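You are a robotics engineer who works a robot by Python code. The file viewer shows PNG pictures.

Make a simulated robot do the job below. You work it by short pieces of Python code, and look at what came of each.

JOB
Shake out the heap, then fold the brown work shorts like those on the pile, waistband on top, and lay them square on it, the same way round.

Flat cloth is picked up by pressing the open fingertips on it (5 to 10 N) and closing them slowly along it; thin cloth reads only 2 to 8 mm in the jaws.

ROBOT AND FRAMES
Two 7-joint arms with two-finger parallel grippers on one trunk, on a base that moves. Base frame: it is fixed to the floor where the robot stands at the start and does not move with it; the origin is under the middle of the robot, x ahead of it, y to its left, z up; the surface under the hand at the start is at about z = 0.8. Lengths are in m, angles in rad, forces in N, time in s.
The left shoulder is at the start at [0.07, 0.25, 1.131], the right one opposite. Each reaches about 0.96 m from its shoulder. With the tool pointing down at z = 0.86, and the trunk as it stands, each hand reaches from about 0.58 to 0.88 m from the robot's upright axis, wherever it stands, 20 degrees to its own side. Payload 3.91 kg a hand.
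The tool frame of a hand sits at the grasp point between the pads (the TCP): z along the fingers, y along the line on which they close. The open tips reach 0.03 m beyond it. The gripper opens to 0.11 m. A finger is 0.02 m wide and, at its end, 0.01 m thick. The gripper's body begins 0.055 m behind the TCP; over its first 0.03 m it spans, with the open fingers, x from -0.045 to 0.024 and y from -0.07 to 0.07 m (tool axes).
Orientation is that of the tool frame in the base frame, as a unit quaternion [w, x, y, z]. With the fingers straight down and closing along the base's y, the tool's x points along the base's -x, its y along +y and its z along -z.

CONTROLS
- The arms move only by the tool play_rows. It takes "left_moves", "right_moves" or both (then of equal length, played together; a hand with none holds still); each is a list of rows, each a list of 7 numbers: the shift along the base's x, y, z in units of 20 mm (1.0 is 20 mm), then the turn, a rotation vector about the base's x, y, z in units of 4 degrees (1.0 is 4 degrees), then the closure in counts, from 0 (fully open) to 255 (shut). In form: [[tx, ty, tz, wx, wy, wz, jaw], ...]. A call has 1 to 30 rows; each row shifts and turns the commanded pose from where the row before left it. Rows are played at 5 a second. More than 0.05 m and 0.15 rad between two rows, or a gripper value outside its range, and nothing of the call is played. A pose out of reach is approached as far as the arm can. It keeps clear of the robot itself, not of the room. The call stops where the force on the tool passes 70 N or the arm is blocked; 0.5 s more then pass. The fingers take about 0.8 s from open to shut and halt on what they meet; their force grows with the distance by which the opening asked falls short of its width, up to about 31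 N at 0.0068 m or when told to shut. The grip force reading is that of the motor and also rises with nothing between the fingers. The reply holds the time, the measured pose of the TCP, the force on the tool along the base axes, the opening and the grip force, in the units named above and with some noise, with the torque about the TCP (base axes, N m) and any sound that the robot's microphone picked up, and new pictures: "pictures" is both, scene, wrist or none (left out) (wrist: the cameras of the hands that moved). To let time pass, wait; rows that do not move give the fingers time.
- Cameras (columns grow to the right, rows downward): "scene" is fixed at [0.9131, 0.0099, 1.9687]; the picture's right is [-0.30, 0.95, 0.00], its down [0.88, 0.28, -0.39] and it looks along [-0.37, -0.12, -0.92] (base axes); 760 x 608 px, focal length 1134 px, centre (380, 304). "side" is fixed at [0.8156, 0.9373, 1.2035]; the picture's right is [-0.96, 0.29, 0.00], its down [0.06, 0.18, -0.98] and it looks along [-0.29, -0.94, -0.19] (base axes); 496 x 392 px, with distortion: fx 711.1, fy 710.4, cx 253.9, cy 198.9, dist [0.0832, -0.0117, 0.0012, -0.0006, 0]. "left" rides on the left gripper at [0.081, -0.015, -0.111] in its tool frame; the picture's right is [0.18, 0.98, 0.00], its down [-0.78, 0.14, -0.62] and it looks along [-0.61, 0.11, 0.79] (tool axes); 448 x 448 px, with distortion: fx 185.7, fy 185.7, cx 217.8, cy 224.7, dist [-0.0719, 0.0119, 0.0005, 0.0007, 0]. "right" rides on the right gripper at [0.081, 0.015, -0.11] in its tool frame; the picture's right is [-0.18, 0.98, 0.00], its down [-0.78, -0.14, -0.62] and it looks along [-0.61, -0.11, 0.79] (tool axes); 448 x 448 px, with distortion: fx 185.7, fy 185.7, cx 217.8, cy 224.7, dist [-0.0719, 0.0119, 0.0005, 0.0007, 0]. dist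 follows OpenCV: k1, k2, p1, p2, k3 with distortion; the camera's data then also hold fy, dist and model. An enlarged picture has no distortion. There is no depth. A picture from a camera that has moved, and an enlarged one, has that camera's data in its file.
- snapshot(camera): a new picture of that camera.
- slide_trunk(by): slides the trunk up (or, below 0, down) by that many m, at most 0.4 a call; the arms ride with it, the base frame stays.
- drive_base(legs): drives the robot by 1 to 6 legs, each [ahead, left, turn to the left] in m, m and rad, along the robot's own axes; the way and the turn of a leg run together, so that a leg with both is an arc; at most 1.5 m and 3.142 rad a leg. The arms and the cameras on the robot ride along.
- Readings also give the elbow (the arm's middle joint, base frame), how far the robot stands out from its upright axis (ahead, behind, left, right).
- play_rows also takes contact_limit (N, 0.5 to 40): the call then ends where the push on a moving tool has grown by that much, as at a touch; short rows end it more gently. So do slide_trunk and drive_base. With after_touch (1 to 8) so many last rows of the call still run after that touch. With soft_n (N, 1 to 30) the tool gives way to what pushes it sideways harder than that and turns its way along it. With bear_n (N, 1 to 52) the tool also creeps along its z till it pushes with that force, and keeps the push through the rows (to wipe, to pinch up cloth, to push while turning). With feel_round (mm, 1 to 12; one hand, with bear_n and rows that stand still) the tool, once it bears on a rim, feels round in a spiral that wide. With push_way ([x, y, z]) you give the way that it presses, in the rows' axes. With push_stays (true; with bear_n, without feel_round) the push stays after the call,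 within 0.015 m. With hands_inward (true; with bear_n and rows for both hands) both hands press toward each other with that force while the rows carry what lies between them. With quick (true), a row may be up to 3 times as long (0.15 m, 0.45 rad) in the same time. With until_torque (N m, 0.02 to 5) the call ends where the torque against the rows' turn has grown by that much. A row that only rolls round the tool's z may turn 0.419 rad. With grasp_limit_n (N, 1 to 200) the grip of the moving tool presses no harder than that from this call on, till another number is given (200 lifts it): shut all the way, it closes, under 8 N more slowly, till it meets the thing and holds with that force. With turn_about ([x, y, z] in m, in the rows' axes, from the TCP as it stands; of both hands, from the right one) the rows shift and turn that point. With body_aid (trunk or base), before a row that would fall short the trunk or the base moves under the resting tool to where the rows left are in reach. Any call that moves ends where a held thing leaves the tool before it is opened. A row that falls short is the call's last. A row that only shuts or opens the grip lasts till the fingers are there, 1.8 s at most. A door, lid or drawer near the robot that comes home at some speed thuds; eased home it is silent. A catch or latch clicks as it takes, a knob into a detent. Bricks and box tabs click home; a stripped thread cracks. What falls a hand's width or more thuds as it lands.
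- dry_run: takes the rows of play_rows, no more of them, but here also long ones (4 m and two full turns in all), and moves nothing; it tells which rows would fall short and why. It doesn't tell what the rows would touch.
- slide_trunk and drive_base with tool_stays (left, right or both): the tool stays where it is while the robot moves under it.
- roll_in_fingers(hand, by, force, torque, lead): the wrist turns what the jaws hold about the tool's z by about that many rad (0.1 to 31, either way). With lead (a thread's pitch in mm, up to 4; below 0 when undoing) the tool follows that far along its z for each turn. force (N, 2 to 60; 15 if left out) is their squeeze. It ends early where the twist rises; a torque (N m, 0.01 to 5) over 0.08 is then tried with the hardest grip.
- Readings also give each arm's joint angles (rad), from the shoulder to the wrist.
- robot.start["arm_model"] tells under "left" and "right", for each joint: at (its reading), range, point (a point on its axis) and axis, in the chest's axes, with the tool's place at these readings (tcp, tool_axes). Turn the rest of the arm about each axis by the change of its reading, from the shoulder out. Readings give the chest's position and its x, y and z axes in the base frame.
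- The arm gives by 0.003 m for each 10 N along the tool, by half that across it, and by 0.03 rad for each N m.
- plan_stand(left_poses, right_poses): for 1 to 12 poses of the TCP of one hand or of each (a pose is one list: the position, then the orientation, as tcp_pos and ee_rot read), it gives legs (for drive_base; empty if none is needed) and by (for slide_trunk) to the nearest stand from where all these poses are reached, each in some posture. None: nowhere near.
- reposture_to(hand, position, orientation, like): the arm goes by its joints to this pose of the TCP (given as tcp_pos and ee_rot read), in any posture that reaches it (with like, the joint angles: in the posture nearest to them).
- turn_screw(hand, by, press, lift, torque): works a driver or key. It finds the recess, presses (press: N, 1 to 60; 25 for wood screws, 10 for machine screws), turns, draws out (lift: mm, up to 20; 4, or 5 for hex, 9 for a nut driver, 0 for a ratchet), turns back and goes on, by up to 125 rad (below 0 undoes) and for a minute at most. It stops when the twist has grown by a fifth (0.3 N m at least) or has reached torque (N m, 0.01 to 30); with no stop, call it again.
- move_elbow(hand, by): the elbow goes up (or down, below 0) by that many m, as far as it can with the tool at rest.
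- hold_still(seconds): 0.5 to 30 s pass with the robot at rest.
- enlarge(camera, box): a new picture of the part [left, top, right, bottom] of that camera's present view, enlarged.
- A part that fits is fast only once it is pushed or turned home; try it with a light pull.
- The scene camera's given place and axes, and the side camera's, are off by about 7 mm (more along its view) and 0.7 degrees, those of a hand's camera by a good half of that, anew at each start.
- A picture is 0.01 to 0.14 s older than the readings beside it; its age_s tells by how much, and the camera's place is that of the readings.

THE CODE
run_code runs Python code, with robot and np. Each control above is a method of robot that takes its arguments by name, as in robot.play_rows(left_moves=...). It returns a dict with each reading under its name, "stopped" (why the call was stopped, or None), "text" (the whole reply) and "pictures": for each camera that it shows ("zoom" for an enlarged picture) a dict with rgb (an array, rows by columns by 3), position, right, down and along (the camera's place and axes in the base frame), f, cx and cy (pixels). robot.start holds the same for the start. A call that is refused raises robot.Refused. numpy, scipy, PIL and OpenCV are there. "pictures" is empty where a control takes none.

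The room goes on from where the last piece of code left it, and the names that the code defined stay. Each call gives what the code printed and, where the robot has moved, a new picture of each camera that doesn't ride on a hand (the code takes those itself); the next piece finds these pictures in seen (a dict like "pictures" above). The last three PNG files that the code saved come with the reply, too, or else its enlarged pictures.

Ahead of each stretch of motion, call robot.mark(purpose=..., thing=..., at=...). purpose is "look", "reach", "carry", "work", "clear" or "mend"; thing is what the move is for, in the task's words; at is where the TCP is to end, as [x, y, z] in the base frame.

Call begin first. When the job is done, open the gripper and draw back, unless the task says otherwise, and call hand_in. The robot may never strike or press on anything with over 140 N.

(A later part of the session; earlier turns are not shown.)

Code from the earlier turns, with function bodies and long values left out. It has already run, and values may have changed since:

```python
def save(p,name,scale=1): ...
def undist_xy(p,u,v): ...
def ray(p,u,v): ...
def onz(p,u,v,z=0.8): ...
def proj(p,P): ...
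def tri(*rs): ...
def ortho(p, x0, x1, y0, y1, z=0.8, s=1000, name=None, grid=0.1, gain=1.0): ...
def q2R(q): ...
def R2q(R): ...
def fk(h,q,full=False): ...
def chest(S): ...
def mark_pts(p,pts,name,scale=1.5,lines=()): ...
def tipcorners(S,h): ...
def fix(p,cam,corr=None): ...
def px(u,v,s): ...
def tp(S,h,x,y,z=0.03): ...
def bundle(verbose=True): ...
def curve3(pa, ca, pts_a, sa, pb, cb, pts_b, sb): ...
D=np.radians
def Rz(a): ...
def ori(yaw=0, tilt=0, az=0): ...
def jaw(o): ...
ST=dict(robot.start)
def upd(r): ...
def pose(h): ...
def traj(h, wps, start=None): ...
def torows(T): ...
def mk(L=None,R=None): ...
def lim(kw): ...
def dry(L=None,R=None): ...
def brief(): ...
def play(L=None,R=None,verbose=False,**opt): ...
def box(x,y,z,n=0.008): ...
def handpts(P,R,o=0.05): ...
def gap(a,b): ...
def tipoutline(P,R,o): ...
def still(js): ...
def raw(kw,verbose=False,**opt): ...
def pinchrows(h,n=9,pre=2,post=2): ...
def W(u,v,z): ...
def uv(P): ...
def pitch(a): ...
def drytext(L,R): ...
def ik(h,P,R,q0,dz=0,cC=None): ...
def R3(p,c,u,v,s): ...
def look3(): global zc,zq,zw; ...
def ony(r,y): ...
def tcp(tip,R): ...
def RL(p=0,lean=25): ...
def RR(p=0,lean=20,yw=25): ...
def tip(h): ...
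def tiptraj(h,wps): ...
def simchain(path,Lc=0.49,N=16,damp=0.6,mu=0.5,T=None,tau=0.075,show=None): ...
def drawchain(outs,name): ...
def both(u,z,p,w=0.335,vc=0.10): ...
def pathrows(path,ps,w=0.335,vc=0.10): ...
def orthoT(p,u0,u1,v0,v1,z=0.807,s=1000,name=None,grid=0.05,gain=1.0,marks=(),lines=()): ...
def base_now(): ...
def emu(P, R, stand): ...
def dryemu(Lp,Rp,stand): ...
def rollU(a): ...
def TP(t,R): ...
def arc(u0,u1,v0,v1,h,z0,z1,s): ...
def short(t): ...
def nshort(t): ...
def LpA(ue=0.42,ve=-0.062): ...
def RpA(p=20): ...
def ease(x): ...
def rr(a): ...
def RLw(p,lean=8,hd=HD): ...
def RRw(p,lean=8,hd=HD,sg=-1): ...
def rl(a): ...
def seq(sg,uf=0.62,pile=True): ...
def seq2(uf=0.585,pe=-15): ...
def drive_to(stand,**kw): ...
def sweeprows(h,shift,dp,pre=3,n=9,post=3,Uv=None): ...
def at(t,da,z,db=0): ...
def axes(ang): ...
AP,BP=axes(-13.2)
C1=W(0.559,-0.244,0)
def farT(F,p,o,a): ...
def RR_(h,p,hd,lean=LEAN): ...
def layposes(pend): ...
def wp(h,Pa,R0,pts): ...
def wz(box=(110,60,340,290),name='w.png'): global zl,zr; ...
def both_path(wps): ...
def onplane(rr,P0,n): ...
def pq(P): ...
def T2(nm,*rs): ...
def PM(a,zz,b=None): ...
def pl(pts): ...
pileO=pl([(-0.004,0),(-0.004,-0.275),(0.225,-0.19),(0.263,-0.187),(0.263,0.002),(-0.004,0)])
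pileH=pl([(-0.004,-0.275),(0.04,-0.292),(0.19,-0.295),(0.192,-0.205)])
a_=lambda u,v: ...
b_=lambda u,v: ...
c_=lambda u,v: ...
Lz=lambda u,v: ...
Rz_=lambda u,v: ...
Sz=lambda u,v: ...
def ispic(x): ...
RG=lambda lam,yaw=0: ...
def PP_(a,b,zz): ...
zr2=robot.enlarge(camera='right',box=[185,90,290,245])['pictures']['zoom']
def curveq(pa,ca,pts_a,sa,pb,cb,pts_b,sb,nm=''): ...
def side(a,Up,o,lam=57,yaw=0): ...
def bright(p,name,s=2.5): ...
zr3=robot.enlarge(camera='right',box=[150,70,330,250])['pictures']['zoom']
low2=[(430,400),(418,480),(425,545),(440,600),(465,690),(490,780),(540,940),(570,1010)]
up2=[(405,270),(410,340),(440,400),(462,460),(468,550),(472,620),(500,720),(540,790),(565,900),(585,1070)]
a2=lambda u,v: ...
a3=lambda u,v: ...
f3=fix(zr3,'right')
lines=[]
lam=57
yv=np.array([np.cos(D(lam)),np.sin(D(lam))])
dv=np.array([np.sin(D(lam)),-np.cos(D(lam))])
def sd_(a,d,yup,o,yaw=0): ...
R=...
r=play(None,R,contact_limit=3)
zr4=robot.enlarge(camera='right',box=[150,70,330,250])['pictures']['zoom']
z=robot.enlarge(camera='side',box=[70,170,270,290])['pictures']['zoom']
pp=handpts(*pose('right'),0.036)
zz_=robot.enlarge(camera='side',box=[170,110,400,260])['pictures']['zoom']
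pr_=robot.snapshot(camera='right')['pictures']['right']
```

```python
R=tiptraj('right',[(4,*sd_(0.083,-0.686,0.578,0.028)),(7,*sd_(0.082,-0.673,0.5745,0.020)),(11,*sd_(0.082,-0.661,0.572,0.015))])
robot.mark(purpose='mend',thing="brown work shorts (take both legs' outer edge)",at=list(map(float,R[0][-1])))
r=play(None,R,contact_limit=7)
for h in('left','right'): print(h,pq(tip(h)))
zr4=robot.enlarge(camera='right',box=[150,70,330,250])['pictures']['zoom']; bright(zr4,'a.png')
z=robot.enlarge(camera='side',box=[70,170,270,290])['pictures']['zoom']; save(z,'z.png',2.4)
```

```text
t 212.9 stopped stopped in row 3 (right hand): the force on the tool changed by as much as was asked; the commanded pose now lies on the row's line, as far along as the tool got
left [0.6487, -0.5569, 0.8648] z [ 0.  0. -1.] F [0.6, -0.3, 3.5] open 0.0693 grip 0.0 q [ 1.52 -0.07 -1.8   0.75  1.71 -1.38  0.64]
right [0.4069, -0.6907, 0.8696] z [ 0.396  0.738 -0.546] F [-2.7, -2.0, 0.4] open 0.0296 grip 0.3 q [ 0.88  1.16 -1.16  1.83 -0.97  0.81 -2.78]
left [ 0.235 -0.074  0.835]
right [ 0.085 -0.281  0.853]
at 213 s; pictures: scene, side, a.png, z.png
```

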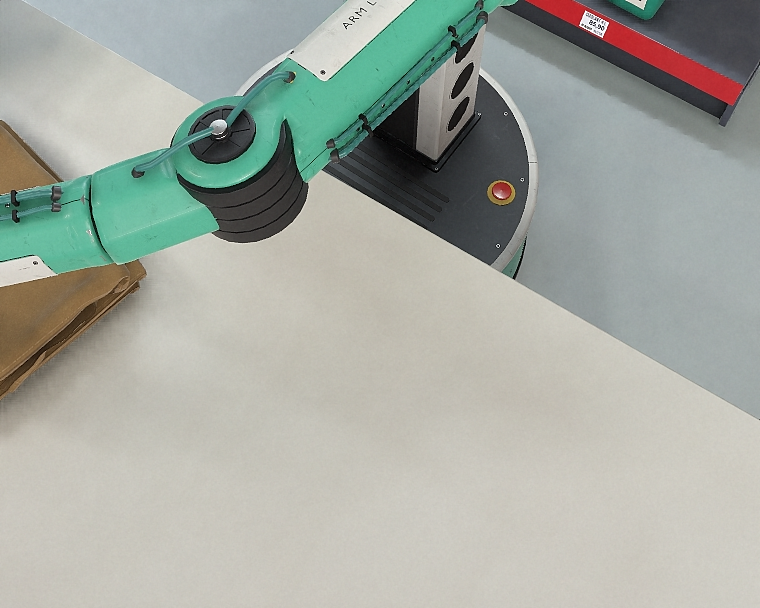

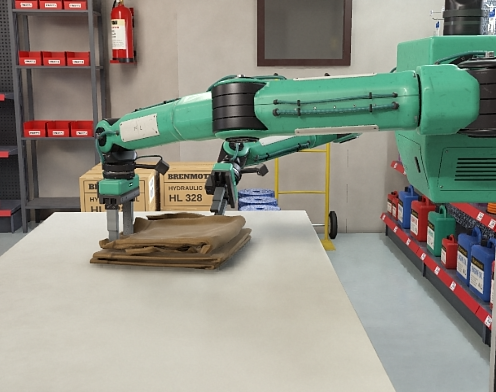

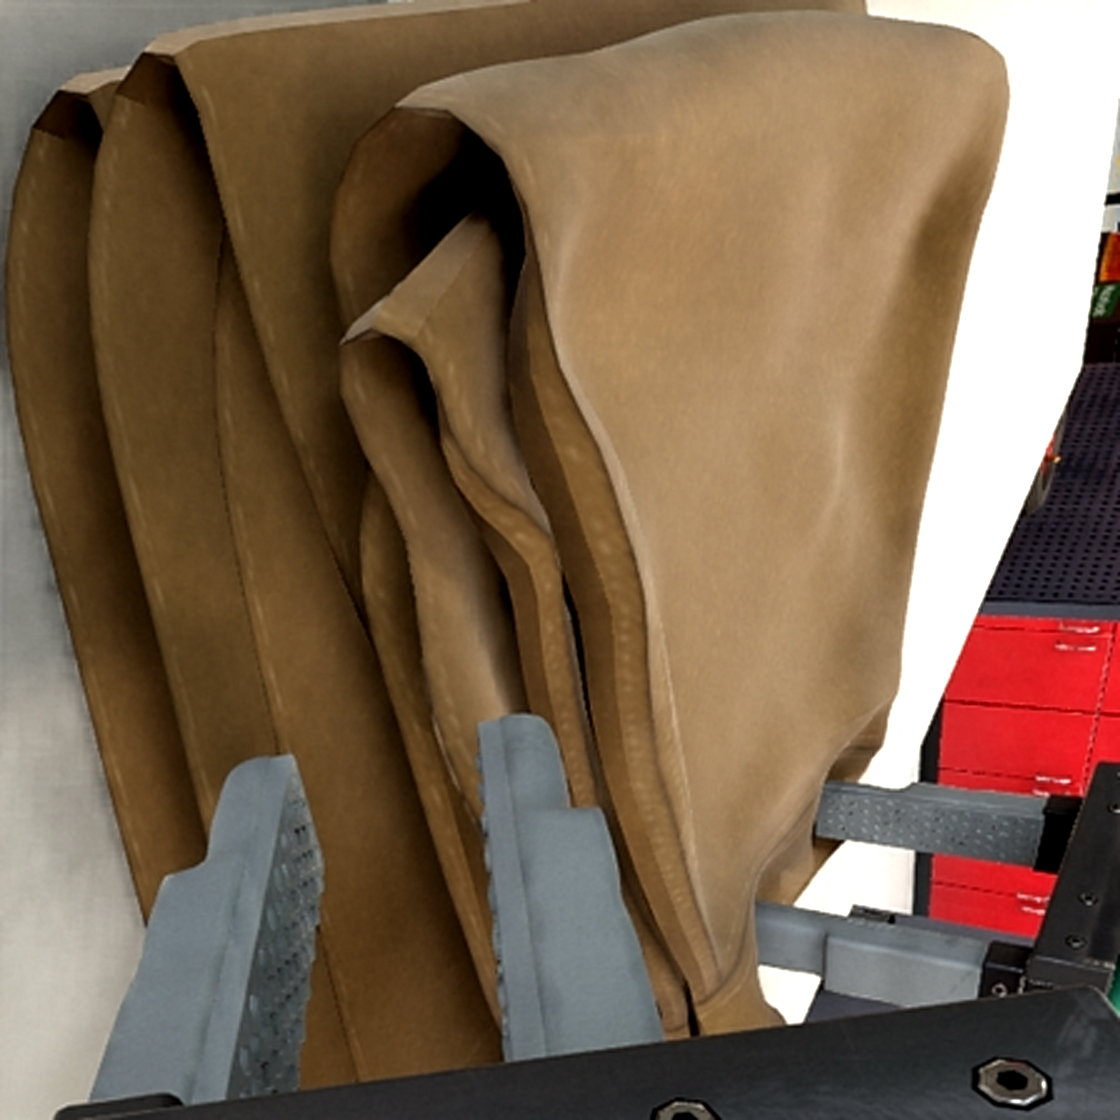

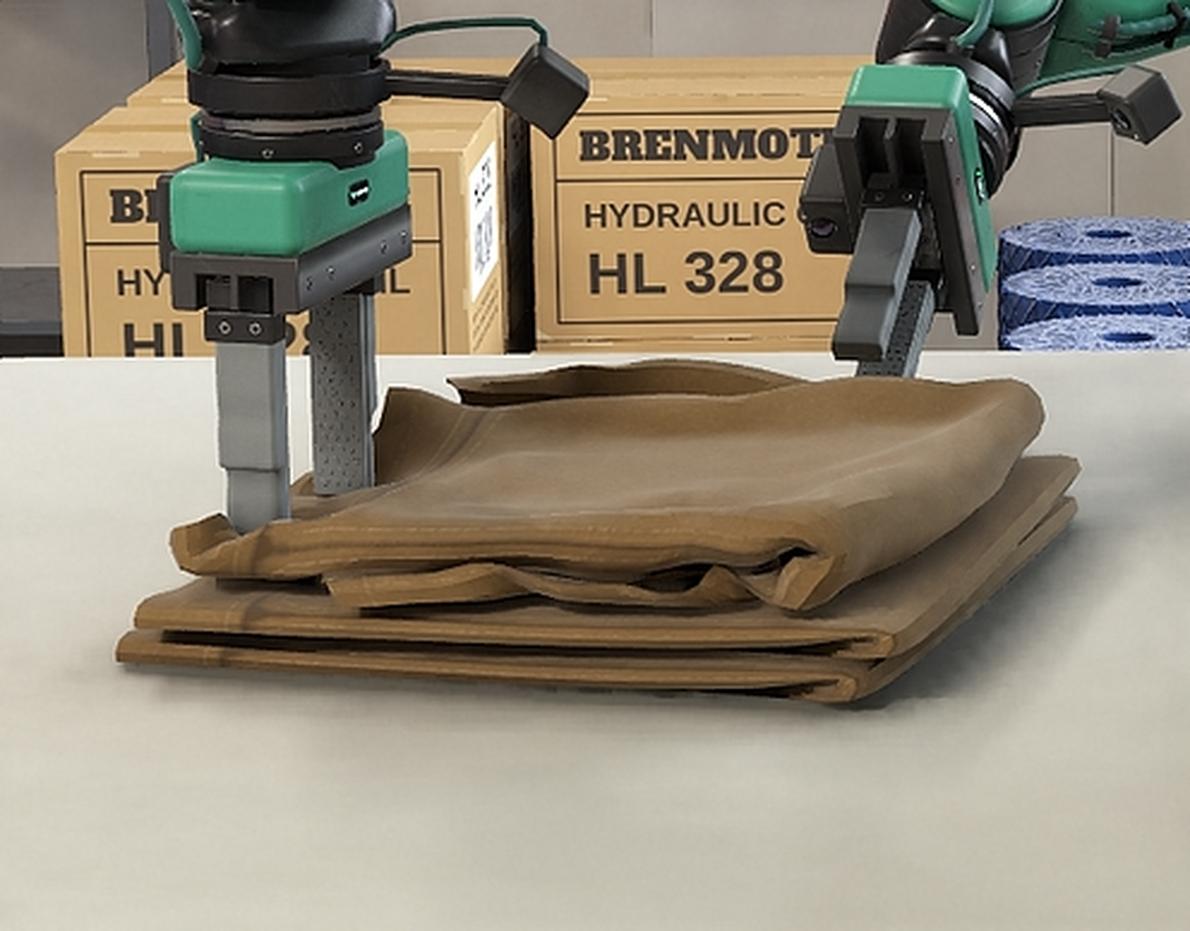

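```python
def sl(a,d,ylo,o,yaw=0): return sd_(a,d,ylo+o,o,yaw)
R=tiptraj('right',[(2,*sl(0.085,-0.698,0.557,0.022)),(5,*sl(0.085,-0.683,0.565,0.016))])
robot.mark(purpose='mend',thing="brown work shorts (take both legs' outer edge)",at=list(map(float,R[0][-1])))
r=play(None,R,contact_limit=6)
for h in('left','right'): print(h,pq(tip(h)))
def yd(): t=pq(tip('right'))[1:]; o=ST['right_opening']; return dict(d=round(t@dv,4),ylo=round(t@yv-o/2,4),yup=round(t@yv+o/2,4))
print(yd())
zr5=robot.enlarge(camera='right',box=[175,105,295,225])['pictures']['zoom']; bright(zr5,'a.png')
```

```text
t 214.4 stopped None
left [0.6489, -0.5569, 0.8646] z [ 0.  0. -1.] F [0.2, -0.4, 5.0] open 0.0693 grip 0.0 q [ 1.52 -0.07 -1.8   0.75  1.71 -1.38  0.64]
right [0.4162, -0.6722, 0.8694] z [ 0.392  0.74  -0.547] F [-2.4, -2.3, 0.3] open 0.0176 grip 0.0 q [ 0.89  1.12 -1.18  1.84 -1.02  0.79 -2.73]
left [ 0.235 -0.074  0.835]
right [ 0.084 -0.261  0.853]
{'d': np.float64(-0.6835), 'ylo': np.float64(0.5644), 'yup': np.float64(0.582)}
at 214 s; pictures: scene, side, a.png
```

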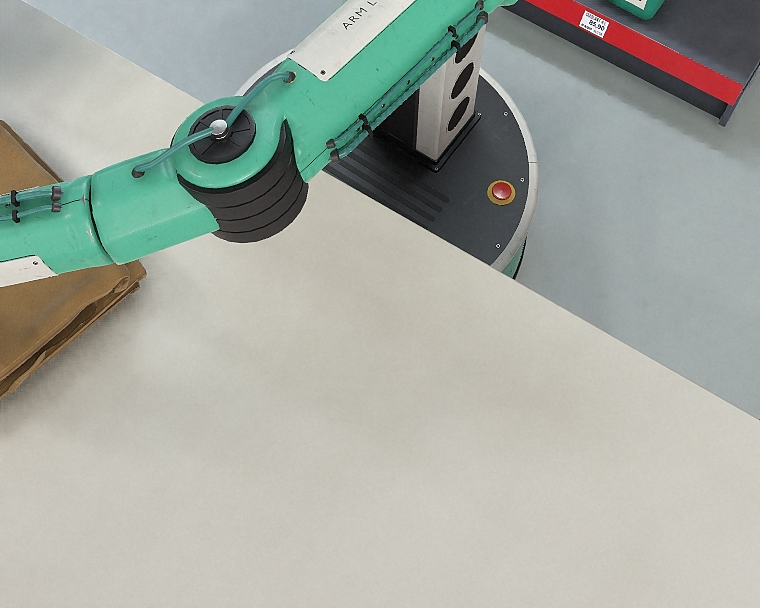

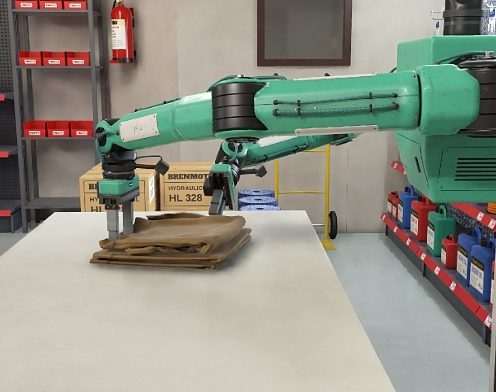

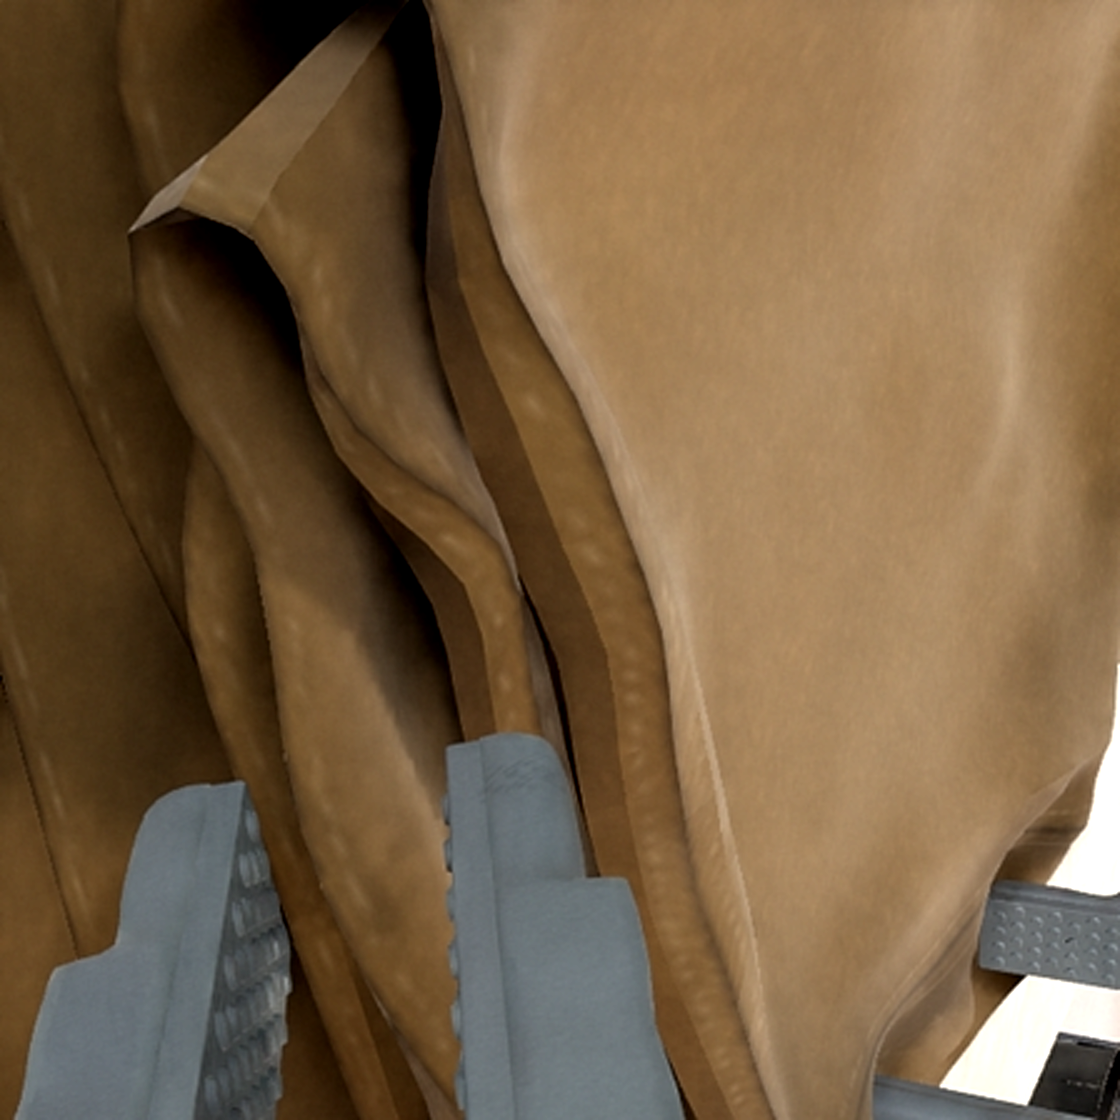

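```python
def curveyd(pa,pts_a,pb,pts_b,nm,shift=0):
    A_=fix(pa,'right');B_=fix(pb,'right'); B_['position']=B_['position']+BP*shift; q=np.array(pts_b,float)
    dense=np.concatenate([np.linspace(q[i],q[i+1],40) for i in range(len(q)-1)]); rb=[ray(B_,*px(u,v,2.5)) for u,v in dense]
    for u,v in pts_a:
        ra=ray(A_,*px(u,v,2.5)); c=[tri(ra,r_) for r_ in rb]; k=int(np.argmin([x[1][0] for x in c])); P=c[k][0]; t=np.array([(P-C1)@BP,P[2]])
        print(nm,(u,v),pq(P),'y %.4f d %.4f'%(t@yv,t@dv),round(c[k][1][0],4))
lo5=[(184,540),(192,640),(222,735),(250,800),(297,960),(355,1105)]; up5=[(258,570),(275,670),(290,770),(322,880),(362,975)]
lo4=[(372,475),(361,540),(362,600),(375,665),(400,750),(430,835),(470,950),(497,1020)]; up4=[(372,465),(400,535),(414,590),(422,660),(436,730),(470,810)]
curveyd(zr5,lo5,zr4,lo4,'lo45'); curveyd(zr5,lo5,zr2,low2,'lo25',0.002)
curveyd(zr5,up5,zr4,up4,'up45'); curveyd(zr5,up5,zr2,up2,'up25',0.002)
f5=fix(zr5,'right'); P,Rr=pose('right'); o=ST['right_opening']; t_=tip('right')
lines=[[t_+sg*Rr[:,1]*o/2+0.01*Rr[:,0],t_+sg*Rr[:,1]*o/2-0.01*Rr[:,0]] for sg in(1,-1)]+[[t_-Rr[:,1]*o/2+s*Rr[:,2]+0.01*Rr[:,0],t_-Rr[:,1]*o/2+s*Rr[:,2]-0.01*Rr[:,0]] for s in(0.01,0.02)]
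mark_pts(f5,[],'a.png',2.5,lines=lines);
```

```text
lo45 (184, 540) [ 0.054 -0.263  0.842] y 0.5635 d -0.6791 0.0
lo45 (192, 640) [ 0.065 -0.259  0.837] y 0.5608 d -0.6731 0.0
lo45 (222, 735) [ 0.079 -0.253  0.832] y 0.5597 d -0.6651 0.0001
lo45 (250, 800) [ 0.091 -0.246  0.826] y 0.5592 d -0.6560 0.0
lo45 (297, 960) [ 0.103 -0.257  0.838] y 0.5629 d -0.6722 0.0
lo45 (355, 1105) [ 0.125 -0.255  0.84 ] y 0.5652 d -0.6710 0.0001
lo25 (184, 540) [ 0.047 -0.279  0.858] y 0.5677 d -0.7019 0.0
lo25 (192, 640) [-0.017 -0.423  0.995] y 0.6043 d -0.8964 0.0
lo25 (222, 735) [-0.034 -0.445  1.016] y 0.6099 d -0.9270 0.0
lo25 (250, 800) [-0.038 -0.444  1.014] y 0.6088 d -0.9246 0.0
lo25 (297, 960) [ 0.02  -0.358  0.933] y 0.5875 d -0.8086 0.0
lo25 (355, 1105) [ 0.017 -0.363  0.938] y 0.5889 d -0.8157 0.0
up45 (258, 570) [ 0.059 -0.257  0.845] y 0.5689 d -0.6759 0.0
up45 (275, 670) [ 0.066 -0.263  0.85 ] y 0.5695 d -0.6837 0.0
up45 (290, 770) [ 0.074 -0.266  0.852] y 0.5693 d -0.6872 0.0
up45 (322, 880) [ 0.085 -0.267  0.853] y 0.5700 d -0.6881 0.0001
up45 (362, 975) [ 0.093 -0.27   0.858] y 0.5725 d -0.6936 0.0001
up25 (258, 570) [ 0.041 -0.297  0.881] y 0.5766 d -0.7291 0.0
up25 (275, 670) [ 0.051 -0.291  0.874] y 0.5749 d -0.7199 0.0
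up25 (290, 770) [ 0.057 -0.294  0.876] y 0.5749 d -0.7239 0.0
up25 (322, 880) [-0.308 -0.81   1.334] y 0.6774 d -1.4062 0.0
up25 (362, 975) [-1.    -1.599  2.005] y 0.8109 d -2.4331 0.0
at 214 s; pictures: a.png
```

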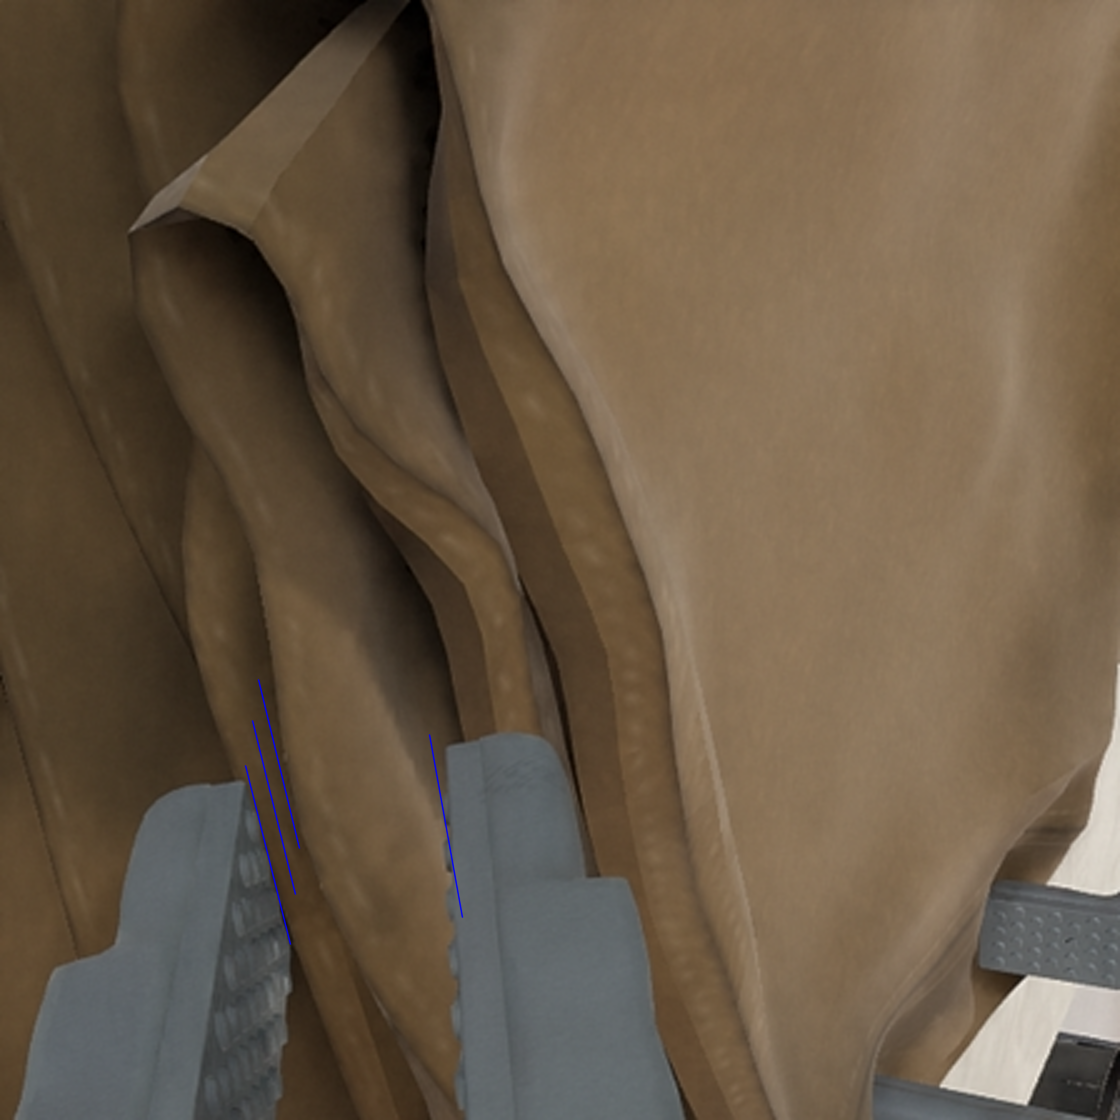

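```python
R=tiptraj('right',[(3,*sl(0.085,-0.673,0.571,0.013)),(6,*sl(0.085,-0.668,0.577,0.003)),(10,*sl(0.085,-0.659,0.580,0.003))])
robot.mark(purpose='mend',thing="brown work shorts (take both legs' outer edge)",at=list(map(float,R[0][-1])))
r=play(None,R,contact_limit=6)
for h in('left','right'): print(h,pq(tip(h)))
print(yd())
zr6=robot.enlarge(camera='right',box=[160,80,320,240])['pictures']['zoom']; bright(zr6,'a.png')
z=robot.enlarge(camera='side',box=[70,170,270,290])['pictures']['zoom']; save(z,'z.png',2.4)
```

```text
t 216.8 stopped None
left [0.6488, -0.5568, 0.8647] z [ 0.  0. -1.] F [0.7, -0.5, 4.7] open 0.0693 grip 0.0 q [ 1.52 -0.07 -1.8   0.75  1.71 -1.38  0.64]
right [0.4279, -0.6513, 0.8639] z [ 0.4    0.735 -0.547] F [-3.8, -4.1, 3.8] open 0.0031 grip 1.9 q [ 0.9   1.08 -1.2   1.84 -1.08  0.75 -2.67]
left [ 0.235 -0.074  0.835]
right [ 0.085 -0.237  0.847]
{'d': np.float64(-0.6601), 'ylo': np.float64(0.5797), 'yup': np.float64(0.5828)}
at 217 s; pictures: scene, side, a.png, z.png
```

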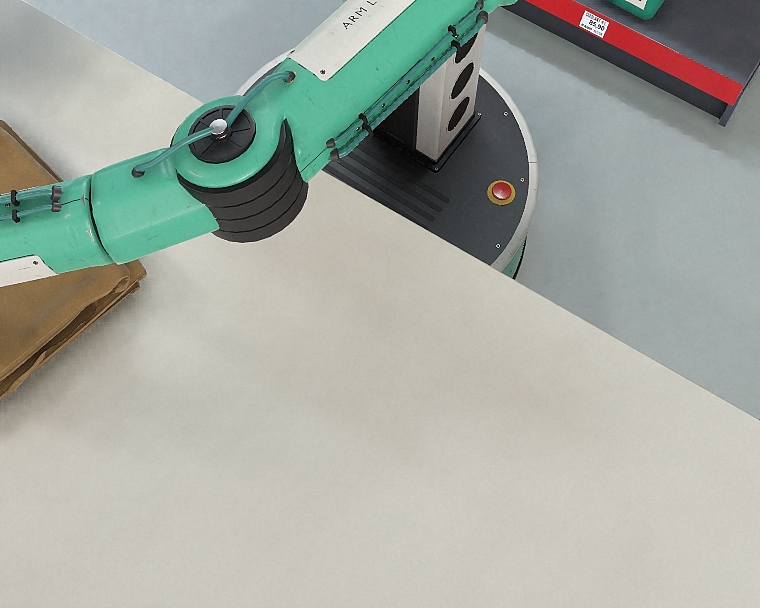

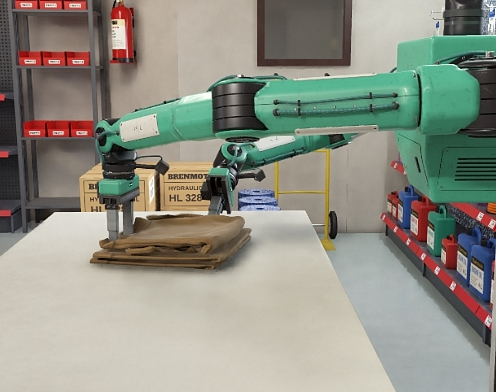

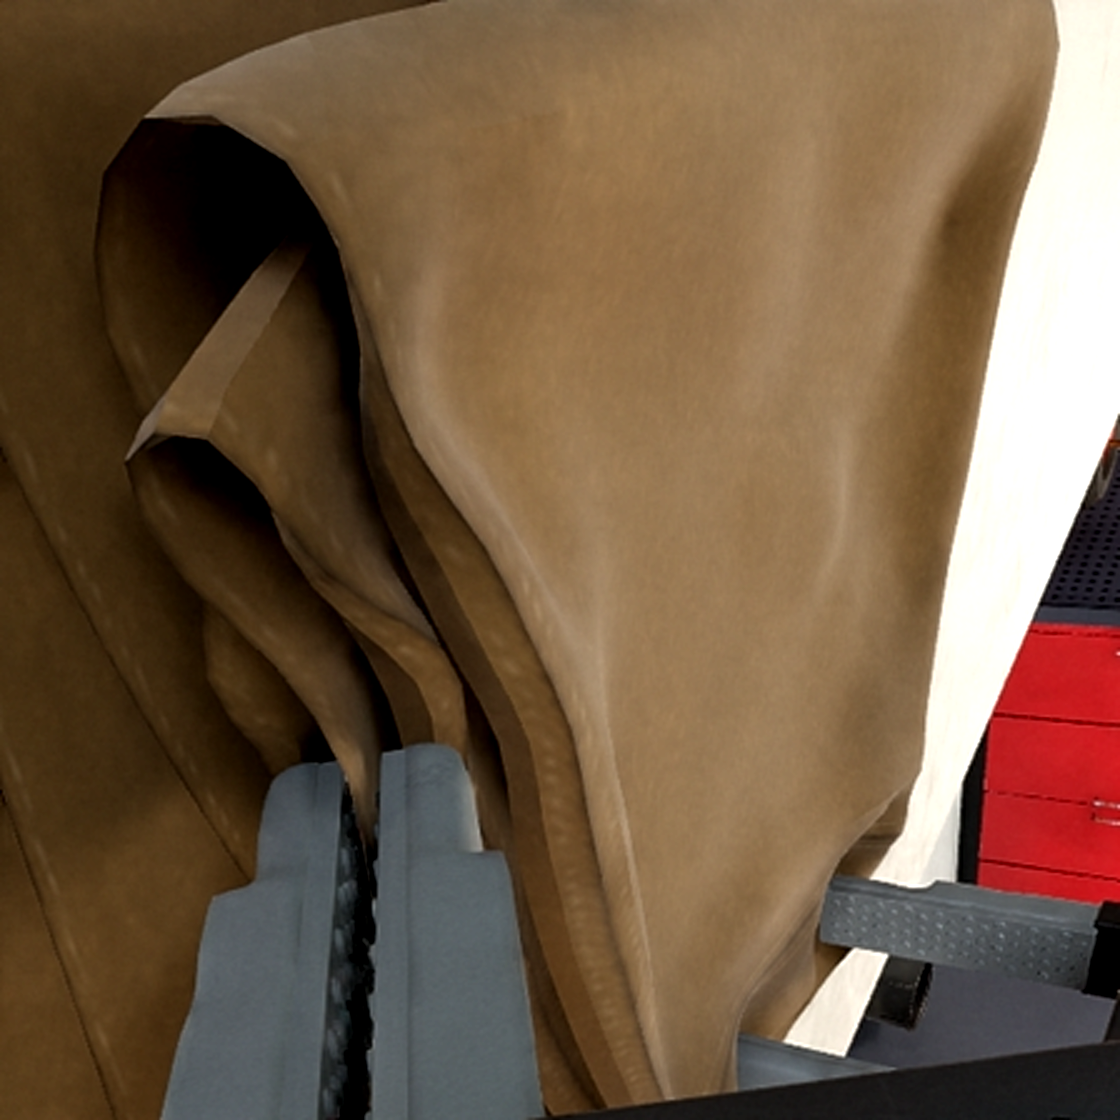

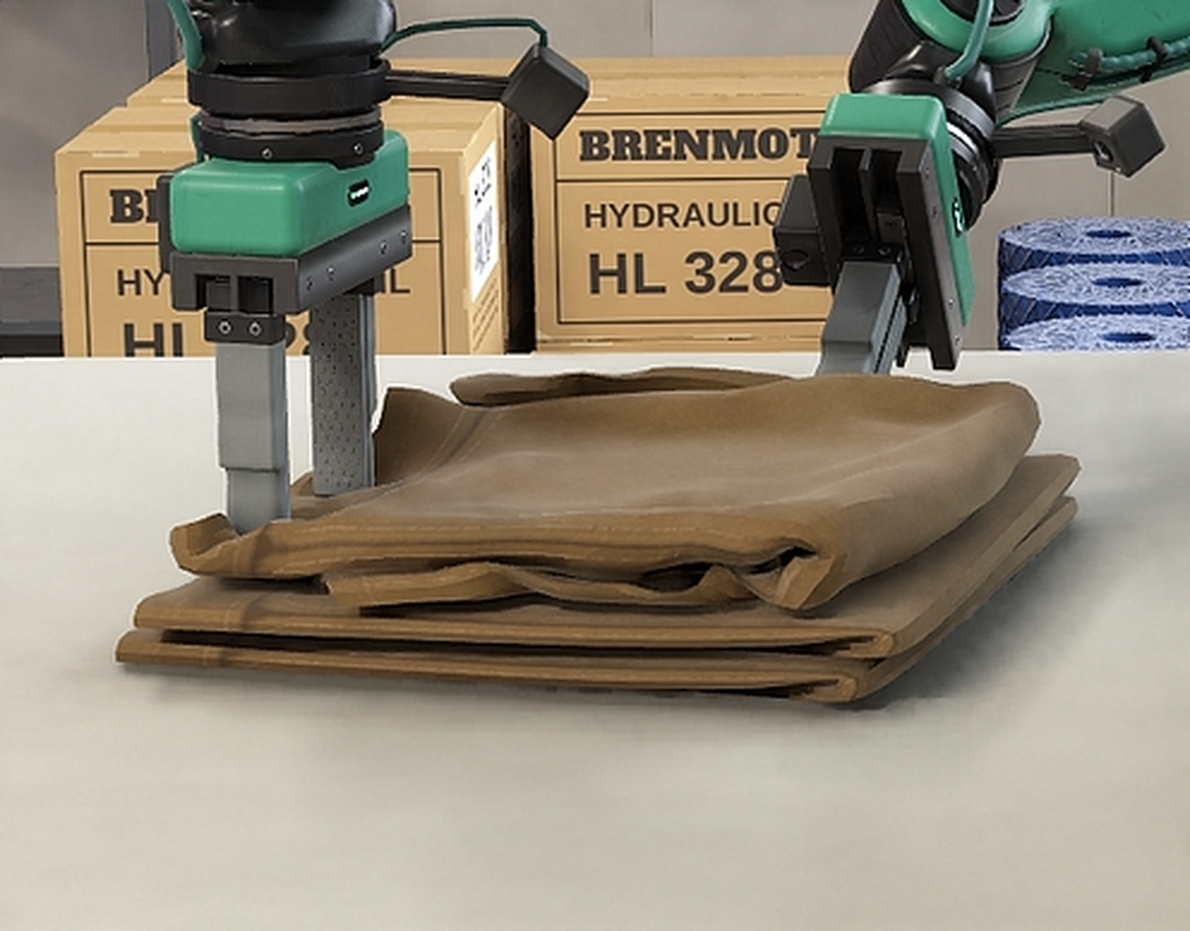

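```python
t0=tip('right')
R=tiptraj('right',[(3,t0-BP*0.011-AP*0.006,RG(lam,-1),None),(7,t0-BP*0.019-AP*0.022,RG(lam,-3),None)])
robot.mark(purpose='mend',thing="brown work shorts (tug the legs square with the pile)",at=list(map(float,R[0][-1])))
r=play(None,R,bear_n=3,push_way=[0,0,-1])
for h in('left','right'): print(h,pq(tip(h)))
zr7=robot.enlarge(camera='right',box=[150,60,340,250])['pictures']['zoom']; bright(zr7,'a.png')
zl=robot.enlarge(camera='left',box=[0,0,400,340])['pictures']['zoom']; save(zl,'b.png',2)
z=robot.enlarge(camera='side',box=[70,170,270,290])['pictures']['zoom']; save(z,'z.png',2.4)
```

```text
t 218.6 stopped None
left [0.6487, -0.5569, 0.8647] z [ 0.  0. -1.] F [0.4, -0.6, 4.6] open 0.0693 grip 0.0 q [ 1.52 -0.07 -1.8   0.75  1.71 -1.38  0.64]
right [0.3983, -0.6559, 0.8618] z [ 0.437  0.719 -0.54 ] F [-0.4, -1.7, 0.1] open 0.0032 grip 2.2 q [ 0.85  1.16 -1.19  1.93 -1.08  0.67 -2.66]
left [ 0.235 -0.074  0.835]
right [ 0.062 -0.255  0.846]
at 219 s; pictures: scene, side, a.png, b.png, z.png
```

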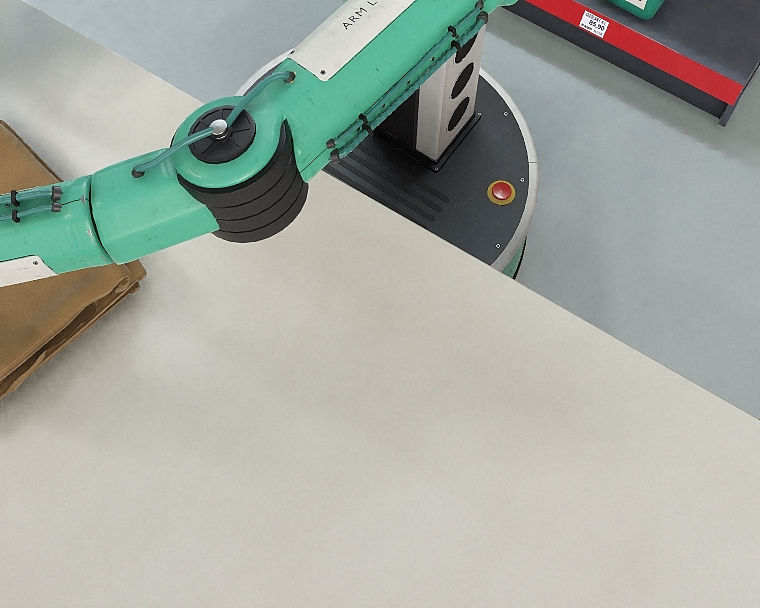

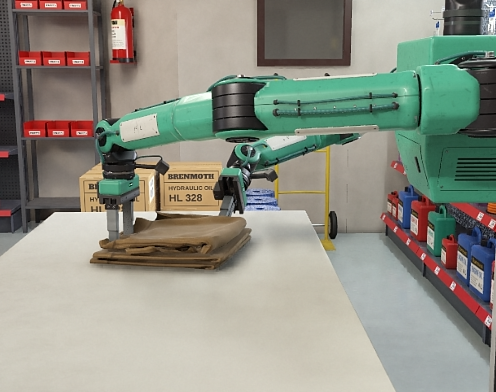

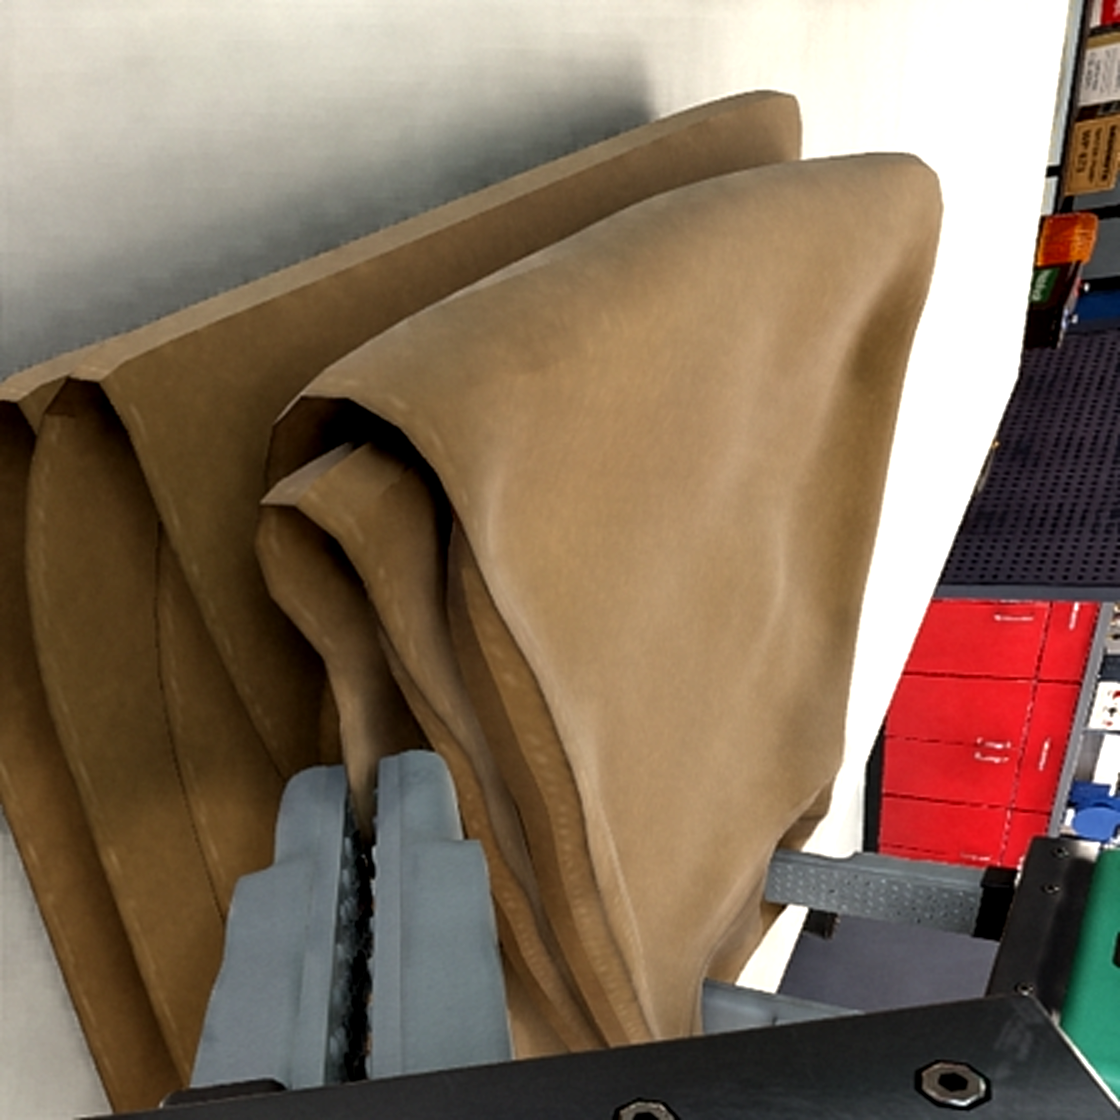

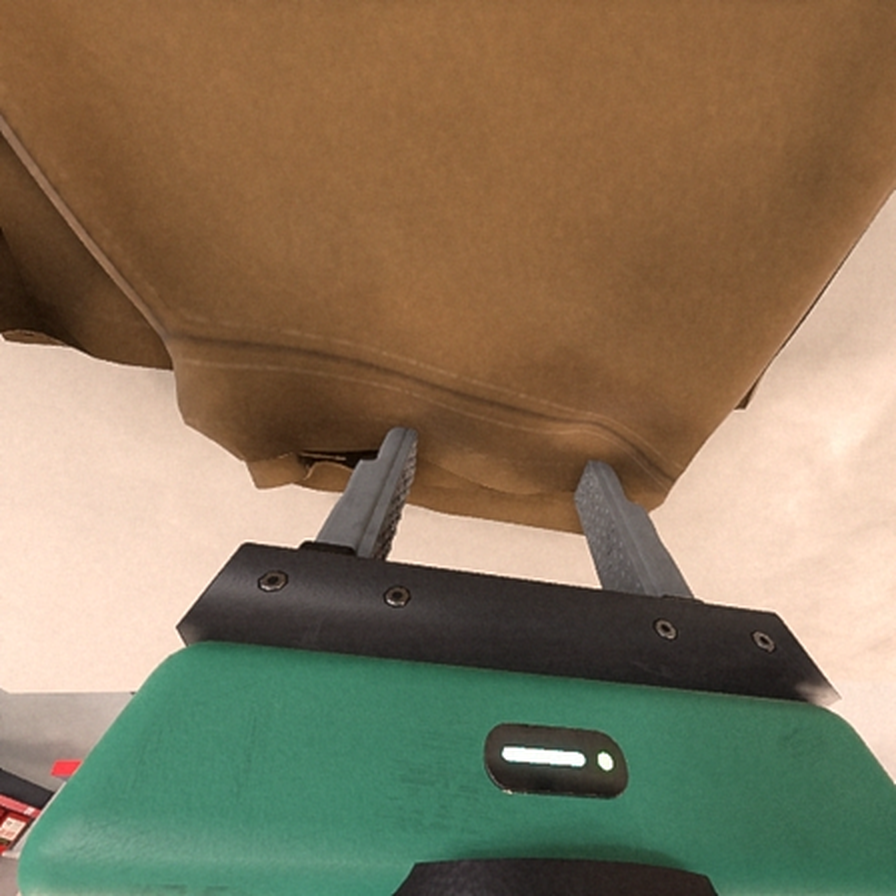

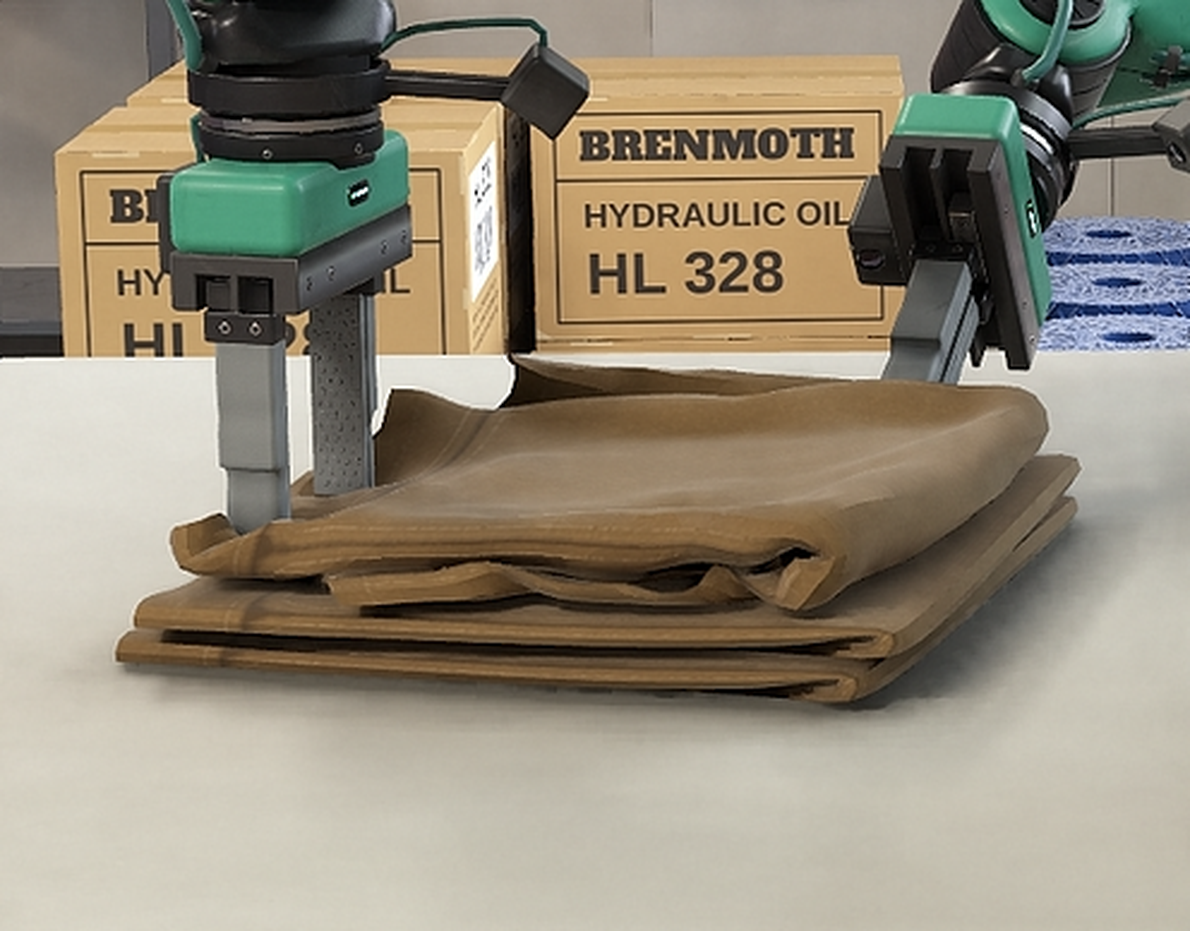

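```python
pl_=robot.snapshot(camera='left')['pictures']['left']; fL=fix(pl_,'left')
zl2=robot.enlarge(camera='left',box=[0,20,180,200])['pictures']['zoom']; bright(zl2,'a.png',2.2)
orthoT(fL,0.58,0.86,-0.62,-0.3,z=0.836,s=2600,lines=[pileO,pileH],name='b.png',gain=1.2);
zs2=robot.enlarge(camera='side',box=[130,200,230,240])['pictures']['zoom']; save(zs2,'c.png',2.2)
print(r['text'])
```

```text
t: 218.6
left_tcp_pos: [0.6487, -0.5569, 0.8647]
left_ee_rot: [0.0, 0.244, 0.97, 0.0]
left_wrist_force: [0.4, -0.6, 4.6]
left_still pressing with: 5
left_torque: [0.01, 0.1, -0.03]
left_opening: 0.0693
left_grasp_force: 0.0
left_joint angles: [1.522, -0.073, -1.805, 0.747, 1.707, -1.375, 0.637]
left_elbow: [0.4719, -0.234, 1.1259]
right_tcp_pos: [0.3983, -0.6559, 0.8618]
right_ee_rot: [0.129, 0.237, 0.845, 0.462]
right_wrist_force: [-0.4, -1.7, 0.1]
right_torque: [0.14, -0.21, -0.14]
right_opening: 0.0032
right_grasp_force: 2.2
right_joint angles: [0.846, 1.161, -1.189, 1.929, -1.075, 0.674, -2.655]
right_elbow: [-0.026, -0.9238, 1.038]
right joints allow a turn about the tool's z of: [6.283, -0.349]
trunk travel left (down, up): [-0.584, 0.356]
robot x, y, heading: [-0.0323, -0.2814, -0.318]
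stands out: [0.79, 0.29, 0.31, 0.69]
chest position: [-0.0307, -0.2837, 1.1487]
chest axes: [[0.9508, -0.3096, -0.0037], [0.3097, 0.9508, 0.0017], [0.003, -0.0028, 1.0]]
at 219 s; pictures: a.png, b.png, c.png
```

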